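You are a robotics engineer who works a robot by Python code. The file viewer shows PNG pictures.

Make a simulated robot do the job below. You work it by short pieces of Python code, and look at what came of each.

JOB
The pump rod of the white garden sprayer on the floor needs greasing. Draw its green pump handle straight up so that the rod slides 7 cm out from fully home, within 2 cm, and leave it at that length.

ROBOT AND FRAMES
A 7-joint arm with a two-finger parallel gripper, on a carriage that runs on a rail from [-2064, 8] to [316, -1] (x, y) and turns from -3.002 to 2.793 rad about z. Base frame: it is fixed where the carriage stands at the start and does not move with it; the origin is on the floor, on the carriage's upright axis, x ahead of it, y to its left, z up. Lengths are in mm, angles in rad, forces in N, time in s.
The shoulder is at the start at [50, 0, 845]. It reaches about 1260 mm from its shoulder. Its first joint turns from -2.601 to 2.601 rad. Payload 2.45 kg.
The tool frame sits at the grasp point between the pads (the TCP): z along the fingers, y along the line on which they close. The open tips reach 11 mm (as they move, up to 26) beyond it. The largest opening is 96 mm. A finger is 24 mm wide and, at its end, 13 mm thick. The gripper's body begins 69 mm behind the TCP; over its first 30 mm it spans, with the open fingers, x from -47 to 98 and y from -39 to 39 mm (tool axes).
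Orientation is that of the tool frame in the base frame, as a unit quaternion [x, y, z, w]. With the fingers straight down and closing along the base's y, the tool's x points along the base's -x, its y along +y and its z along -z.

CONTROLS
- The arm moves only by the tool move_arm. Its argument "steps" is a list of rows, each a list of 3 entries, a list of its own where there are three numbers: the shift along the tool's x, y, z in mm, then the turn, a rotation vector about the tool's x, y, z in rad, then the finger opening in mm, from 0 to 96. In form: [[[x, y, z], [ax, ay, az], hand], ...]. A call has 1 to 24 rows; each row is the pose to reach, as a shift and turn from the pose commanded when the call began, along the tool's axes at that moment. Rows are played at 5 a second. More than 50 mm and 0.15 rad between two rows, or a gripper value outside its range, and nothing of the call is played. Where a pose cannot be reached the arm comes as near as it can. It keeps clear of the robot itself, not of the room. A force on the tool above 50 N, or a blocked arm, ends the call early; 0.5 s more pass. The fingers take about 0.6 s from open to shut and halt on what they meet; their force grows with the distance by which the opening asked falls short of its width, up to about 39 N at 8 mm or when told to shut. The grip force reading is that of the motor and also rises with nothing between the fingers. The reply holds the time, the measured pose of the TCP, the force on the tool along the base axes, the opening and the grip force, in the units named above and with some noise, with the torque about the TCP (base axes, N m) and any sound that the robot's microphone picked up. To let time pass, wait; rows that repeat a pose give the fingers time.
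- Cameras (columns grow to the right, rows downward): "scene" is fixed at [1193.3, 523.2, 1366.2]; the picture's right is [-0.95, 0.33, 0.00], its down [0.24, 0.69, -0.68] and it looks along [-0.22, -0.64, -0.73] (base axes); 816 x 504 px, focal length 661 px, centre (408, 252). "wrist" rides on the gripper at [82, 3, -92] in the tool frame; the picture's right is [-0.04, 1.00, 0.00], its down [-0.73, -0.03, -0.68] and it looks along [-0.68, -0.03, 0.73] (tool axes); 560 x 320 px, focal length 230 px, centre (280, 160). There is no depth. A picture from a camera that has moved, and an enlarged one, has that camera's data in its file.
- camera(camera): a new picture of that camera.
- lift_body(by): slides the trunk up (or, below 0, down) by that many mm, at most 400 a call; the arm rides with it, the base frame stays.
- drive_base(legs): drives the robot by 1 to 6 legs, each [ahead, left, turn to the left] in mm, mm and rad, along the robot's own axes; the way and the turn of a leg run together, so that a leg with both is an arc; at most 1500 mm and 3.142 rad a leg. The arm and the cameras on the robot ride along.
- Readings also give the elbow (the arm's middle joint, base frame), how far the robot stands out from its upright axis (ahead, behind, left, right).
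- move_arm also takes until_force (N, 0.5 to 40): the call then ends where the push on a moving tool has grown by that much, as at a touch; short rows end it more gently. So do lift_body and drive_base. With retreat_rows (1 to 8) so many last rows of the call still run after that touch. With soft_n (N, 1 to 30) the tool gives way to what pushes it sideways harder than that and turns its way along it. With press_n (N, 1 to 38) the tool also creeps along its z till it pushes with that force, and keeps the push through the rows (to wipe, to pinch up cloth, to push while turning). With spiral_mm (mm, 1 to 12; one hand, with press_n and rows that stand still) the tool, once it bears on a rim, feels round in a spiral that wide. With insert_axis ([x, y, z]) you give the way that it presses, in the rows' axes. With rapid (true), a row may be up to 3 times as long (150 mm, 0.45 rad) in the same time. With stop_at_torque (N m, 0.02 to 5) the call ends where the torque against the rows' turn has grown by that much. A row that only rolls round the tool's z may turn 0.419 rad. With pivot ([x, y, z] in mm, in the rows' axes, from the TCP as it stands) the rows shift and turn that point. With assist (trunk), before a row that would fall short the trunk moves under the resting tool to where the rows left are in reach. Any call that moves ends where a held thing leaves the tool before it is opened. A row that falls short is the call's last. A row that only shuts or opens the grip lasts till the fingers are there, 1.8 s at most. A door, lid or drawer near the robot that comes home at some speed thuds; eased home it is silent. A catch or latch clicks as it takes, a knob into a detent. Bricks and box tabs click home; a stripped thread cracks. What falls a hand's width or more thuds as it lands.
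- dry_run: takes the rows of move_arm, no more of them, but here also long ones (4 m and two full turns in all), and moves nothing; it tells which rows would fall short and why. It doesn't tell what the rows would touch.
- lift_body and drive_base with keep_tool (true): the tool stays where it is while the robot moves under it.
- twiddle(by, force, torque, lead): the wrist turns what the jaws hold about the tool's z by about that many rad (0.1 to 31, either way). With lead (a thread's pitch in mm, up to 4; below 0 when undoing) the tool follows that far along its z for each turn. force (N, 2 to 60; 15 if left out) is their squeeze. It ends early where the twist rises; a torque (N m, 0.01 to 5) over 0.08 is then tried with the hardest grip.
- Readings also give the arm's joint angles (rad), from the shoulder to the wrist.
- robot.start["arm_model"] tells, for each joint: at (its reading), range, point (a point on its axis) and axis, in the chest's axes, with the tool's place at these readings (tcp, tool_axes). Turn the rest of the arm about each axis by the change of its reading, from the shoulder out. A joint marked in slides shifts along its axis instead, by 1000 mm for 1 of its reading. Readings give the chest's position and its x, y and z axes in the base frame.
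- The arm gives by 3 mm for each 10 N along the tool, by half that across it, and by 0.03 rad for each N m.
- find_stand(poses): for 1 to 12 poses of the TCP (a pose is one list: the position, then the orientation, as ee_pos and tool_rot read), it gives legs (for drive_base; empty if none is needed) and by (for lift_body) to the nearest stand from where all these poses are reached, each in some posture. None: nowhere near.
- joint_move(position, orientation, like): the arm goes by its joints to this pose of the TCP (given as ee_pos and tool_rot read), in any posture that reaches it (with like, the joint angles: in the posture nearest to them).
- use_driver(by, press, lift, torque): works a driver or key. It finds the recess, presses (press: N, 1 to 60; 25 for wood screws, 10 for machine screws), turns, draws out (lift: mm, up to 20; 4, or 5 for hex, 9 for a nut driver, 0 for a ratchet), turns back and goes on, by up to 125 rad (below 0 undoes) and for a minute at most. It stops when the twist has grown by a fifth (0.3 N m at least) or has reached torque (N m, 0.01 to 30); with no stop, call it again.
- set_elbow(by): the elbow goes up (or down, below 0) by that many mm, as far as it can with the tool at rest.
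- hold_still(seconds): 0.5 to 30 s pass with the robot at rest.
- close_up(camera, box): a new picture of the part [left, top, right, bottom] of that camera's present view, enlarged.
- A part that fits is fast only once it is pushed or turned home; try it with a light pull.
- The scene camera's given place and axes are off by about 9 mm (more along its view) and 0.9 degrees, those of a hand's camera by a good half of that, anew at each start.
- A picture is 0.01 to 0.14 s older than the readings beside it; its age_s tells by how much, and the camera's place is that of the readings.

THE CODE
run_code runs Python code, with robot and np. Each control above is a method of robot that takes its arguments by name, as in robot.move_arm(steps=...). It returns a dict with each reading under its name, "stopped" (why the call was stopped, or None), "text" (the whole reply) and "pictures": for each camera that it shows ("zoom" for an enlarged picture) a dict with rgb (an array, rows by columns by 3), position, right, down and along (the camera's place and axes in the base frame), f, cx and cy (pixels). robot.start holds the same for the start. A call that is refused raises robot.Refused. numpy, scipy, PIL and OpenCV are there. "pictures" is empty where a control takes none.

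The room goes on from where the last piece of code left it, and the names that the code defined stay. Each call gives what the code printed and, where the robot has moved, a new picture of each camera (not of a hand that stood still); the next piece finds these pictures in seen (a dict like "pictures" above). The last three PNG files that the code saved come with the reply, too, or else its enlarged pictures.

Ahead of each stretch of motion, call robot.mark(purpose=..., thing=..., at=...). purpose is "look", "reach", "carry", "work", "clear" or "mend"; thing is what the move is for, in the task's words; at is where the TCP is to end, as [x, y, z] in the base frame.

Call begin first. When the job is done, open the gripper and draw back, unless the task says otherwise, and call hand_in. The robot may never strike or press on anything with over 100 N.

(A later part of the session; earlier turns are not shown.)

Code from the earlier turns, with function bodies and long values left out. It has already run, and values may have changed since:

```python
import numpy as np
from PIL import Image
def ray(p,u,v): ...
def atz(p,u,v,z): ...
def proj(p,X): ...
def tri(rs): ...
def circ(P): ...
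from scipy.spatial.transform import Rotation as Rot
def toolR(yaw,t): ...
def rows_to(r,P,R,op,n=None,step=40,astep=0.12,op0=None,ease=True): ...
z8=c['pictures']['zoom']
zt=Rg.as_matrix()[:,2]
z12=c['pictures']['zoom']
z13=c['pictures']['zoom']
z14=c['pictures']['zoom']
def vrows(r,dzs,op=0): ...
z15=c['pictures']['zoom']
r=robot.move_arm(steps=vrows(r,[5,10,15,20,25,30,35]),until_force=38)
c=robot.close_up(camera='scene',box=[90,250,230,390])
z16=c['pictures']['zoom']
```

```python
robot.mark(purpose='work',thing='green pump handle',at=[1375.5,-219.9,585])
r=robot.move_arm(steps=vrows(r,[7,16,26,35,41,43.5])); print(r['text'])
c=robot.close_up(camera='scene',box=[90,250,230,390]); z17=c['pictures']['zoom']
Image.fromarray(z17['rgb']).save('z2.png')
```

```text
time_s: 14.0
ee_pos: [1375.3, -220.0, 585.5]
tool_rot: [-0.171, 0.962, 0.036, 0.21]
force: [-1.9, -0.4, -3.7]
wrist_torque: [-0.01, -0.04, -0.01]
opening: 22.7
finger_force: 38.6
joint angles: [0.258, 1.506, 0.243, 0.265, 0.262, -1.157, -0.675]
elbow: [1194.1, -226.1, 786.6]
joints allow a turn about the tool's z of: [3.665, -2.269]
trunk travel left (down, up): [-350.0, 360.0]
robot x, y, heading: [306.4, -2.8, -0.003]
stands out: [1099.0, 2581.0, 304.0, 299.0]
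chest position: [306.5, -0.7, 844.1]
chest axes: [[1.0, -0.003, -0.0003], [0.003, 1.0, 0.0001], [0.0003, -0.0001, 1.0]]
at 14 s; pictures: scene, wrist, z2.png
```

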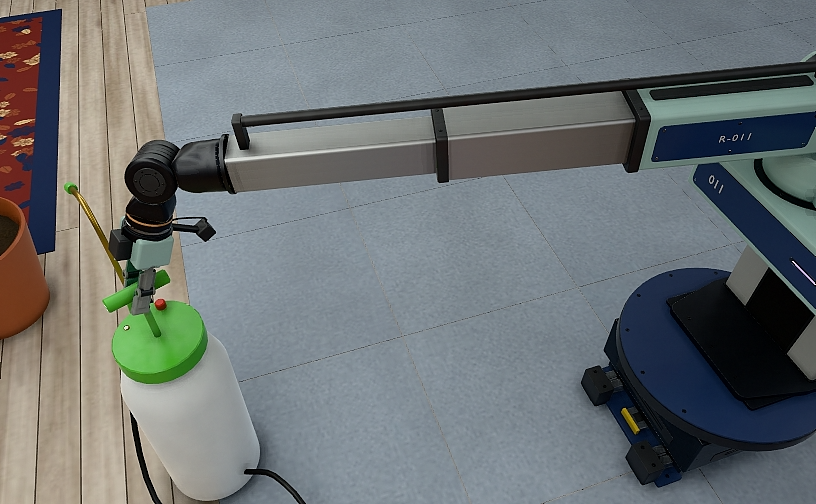

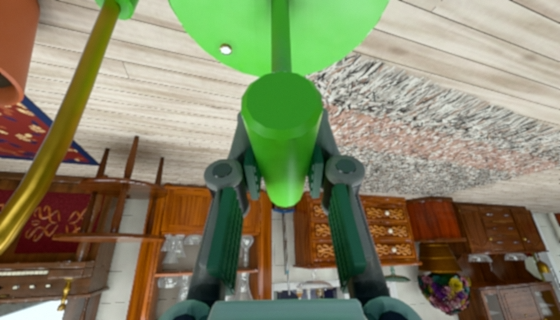

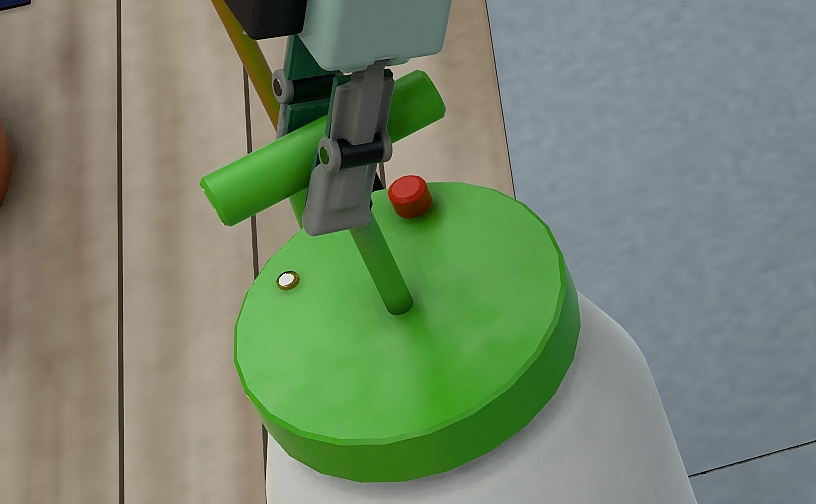

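```python
end=np.array(r['ee_pos'])-130*zt
robot.mark(purpose='clear',thing='green pump handle',at=[float(v) for v in end])
Z=[0,0,0]
r=robot.move_arm(steps=[[[0,0,0],Z,55],[[0,0,-15],Z,60],[[0,0,-45],Z,66],[[0,0,-80],Z,72],[[0,0,-112],Z,78],[[0,0,-130],Z,80]]); print(r['text'])
c=robot.close_up(camera='scene',box=[90,250,230,390]); z18=c['pictures']['zoom']
Image.fromarray(z18['rgb']).save('z2.png')
```

```text
time_s: 16.6
ee_pos: [1323.8, -238.8, 703.3]
tool_rot: [-0.17, 0.962, 0.035, 0.212]
force: [-0.2, -0.6, 0.3]
wrist_torque: [0.03, -0.02, 0.0]
opening: 79.6
finger_force: 0.0
joint angles: [0.291, 1.63, 0.22, 0.243, 0.262, -1.283, -0.675]
elbow: [1142.2, -238.5, 893.7]
joints allow a turn about the tool's z of: [3.665, -2.269]
trunk travel left (down, up): [-350.0, 360.0]
robot x, y, heading: [306.4, -2.8, -0.003]
stands out: [1054.0, 2581.0, 304.0, 317.0]
chest position: [306.3, -0.7, 844.1]
chest axes: [[1.0, -0.003, 0.0], [0.003, 1.0, 0.0], [0.0, 0.0, 1.0]]
at 17 s; pictures: scene, wrist, z2.png
```

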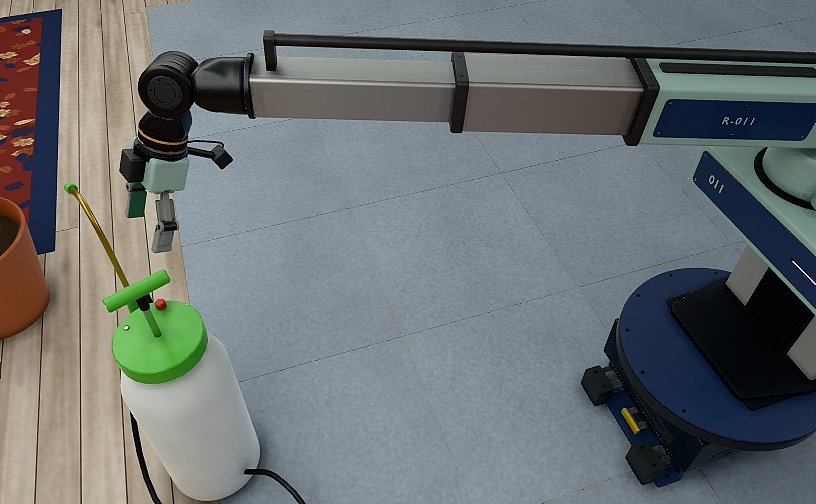

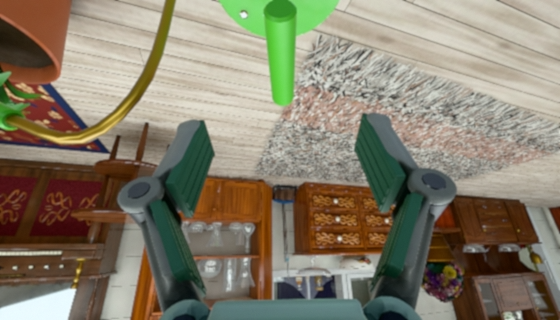

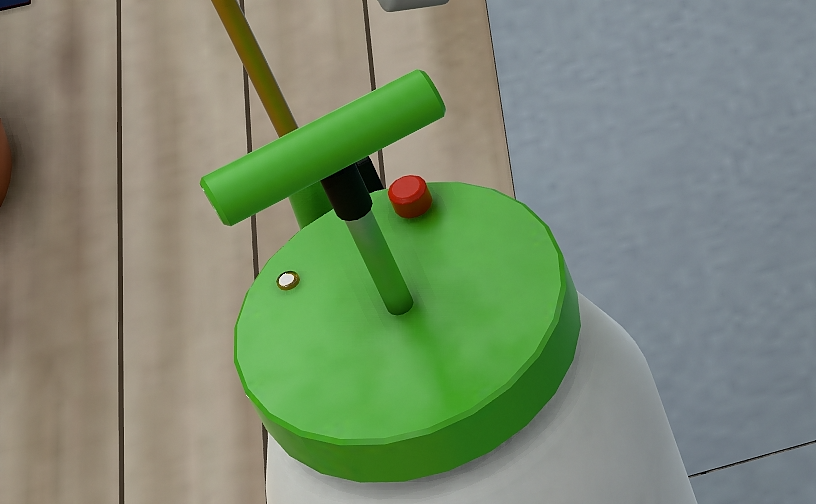

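```python
for a,b in [((254,281),(200,183)),((467,172),(422,70))]:
    X=atz(z13,*a,520); o,d=ray(z18,*b)
    Y,e=tri([(o,d),(X,np.array([0,0,1.]))]); print('rise',Y[2]-X[2],e)
robot.hold_still(seconds=2)
c=robot.close_up(camera='scene',box=[90,250,230,390]); z19=c['pictures']['zoom']
Image.fromarray(z19['rgb']).save('z2.png')
def top(z):
    a=z['rgb'].astype(int);m=(a[...,1]>a[...,0]+30)&(a[...,1]>a[...,2]+40);return np.where(m[:,380:460].sum(1)>3)[0].min()
print(top(z17),top(z18),top(z19))
```

```text
rise 68.88314778850372 [np.float64(0.13430791871809414), np.float64(0.13430791871806053)]
rise 71.09558626163664 [np.float64(0.6163580331372904), np.float64(0.61635803313731)]
70 70 70
at 19 s; pictures: scene, wrist, z2.png
```

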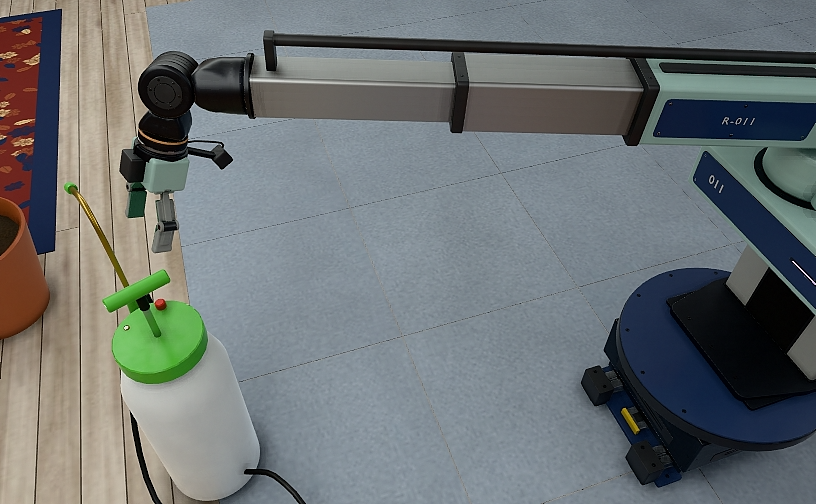

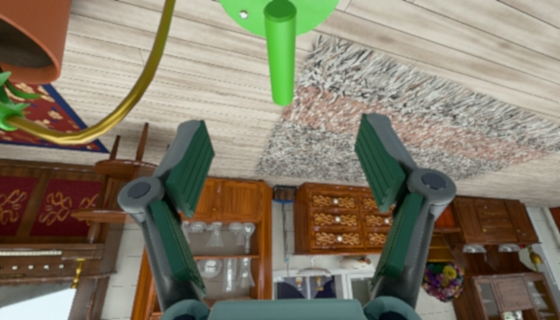

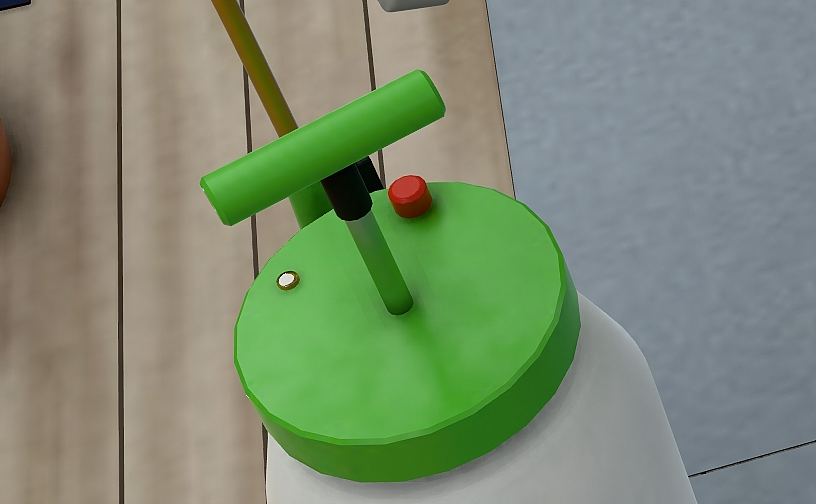

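Request:
hand_in()

```text
Handed in.
```

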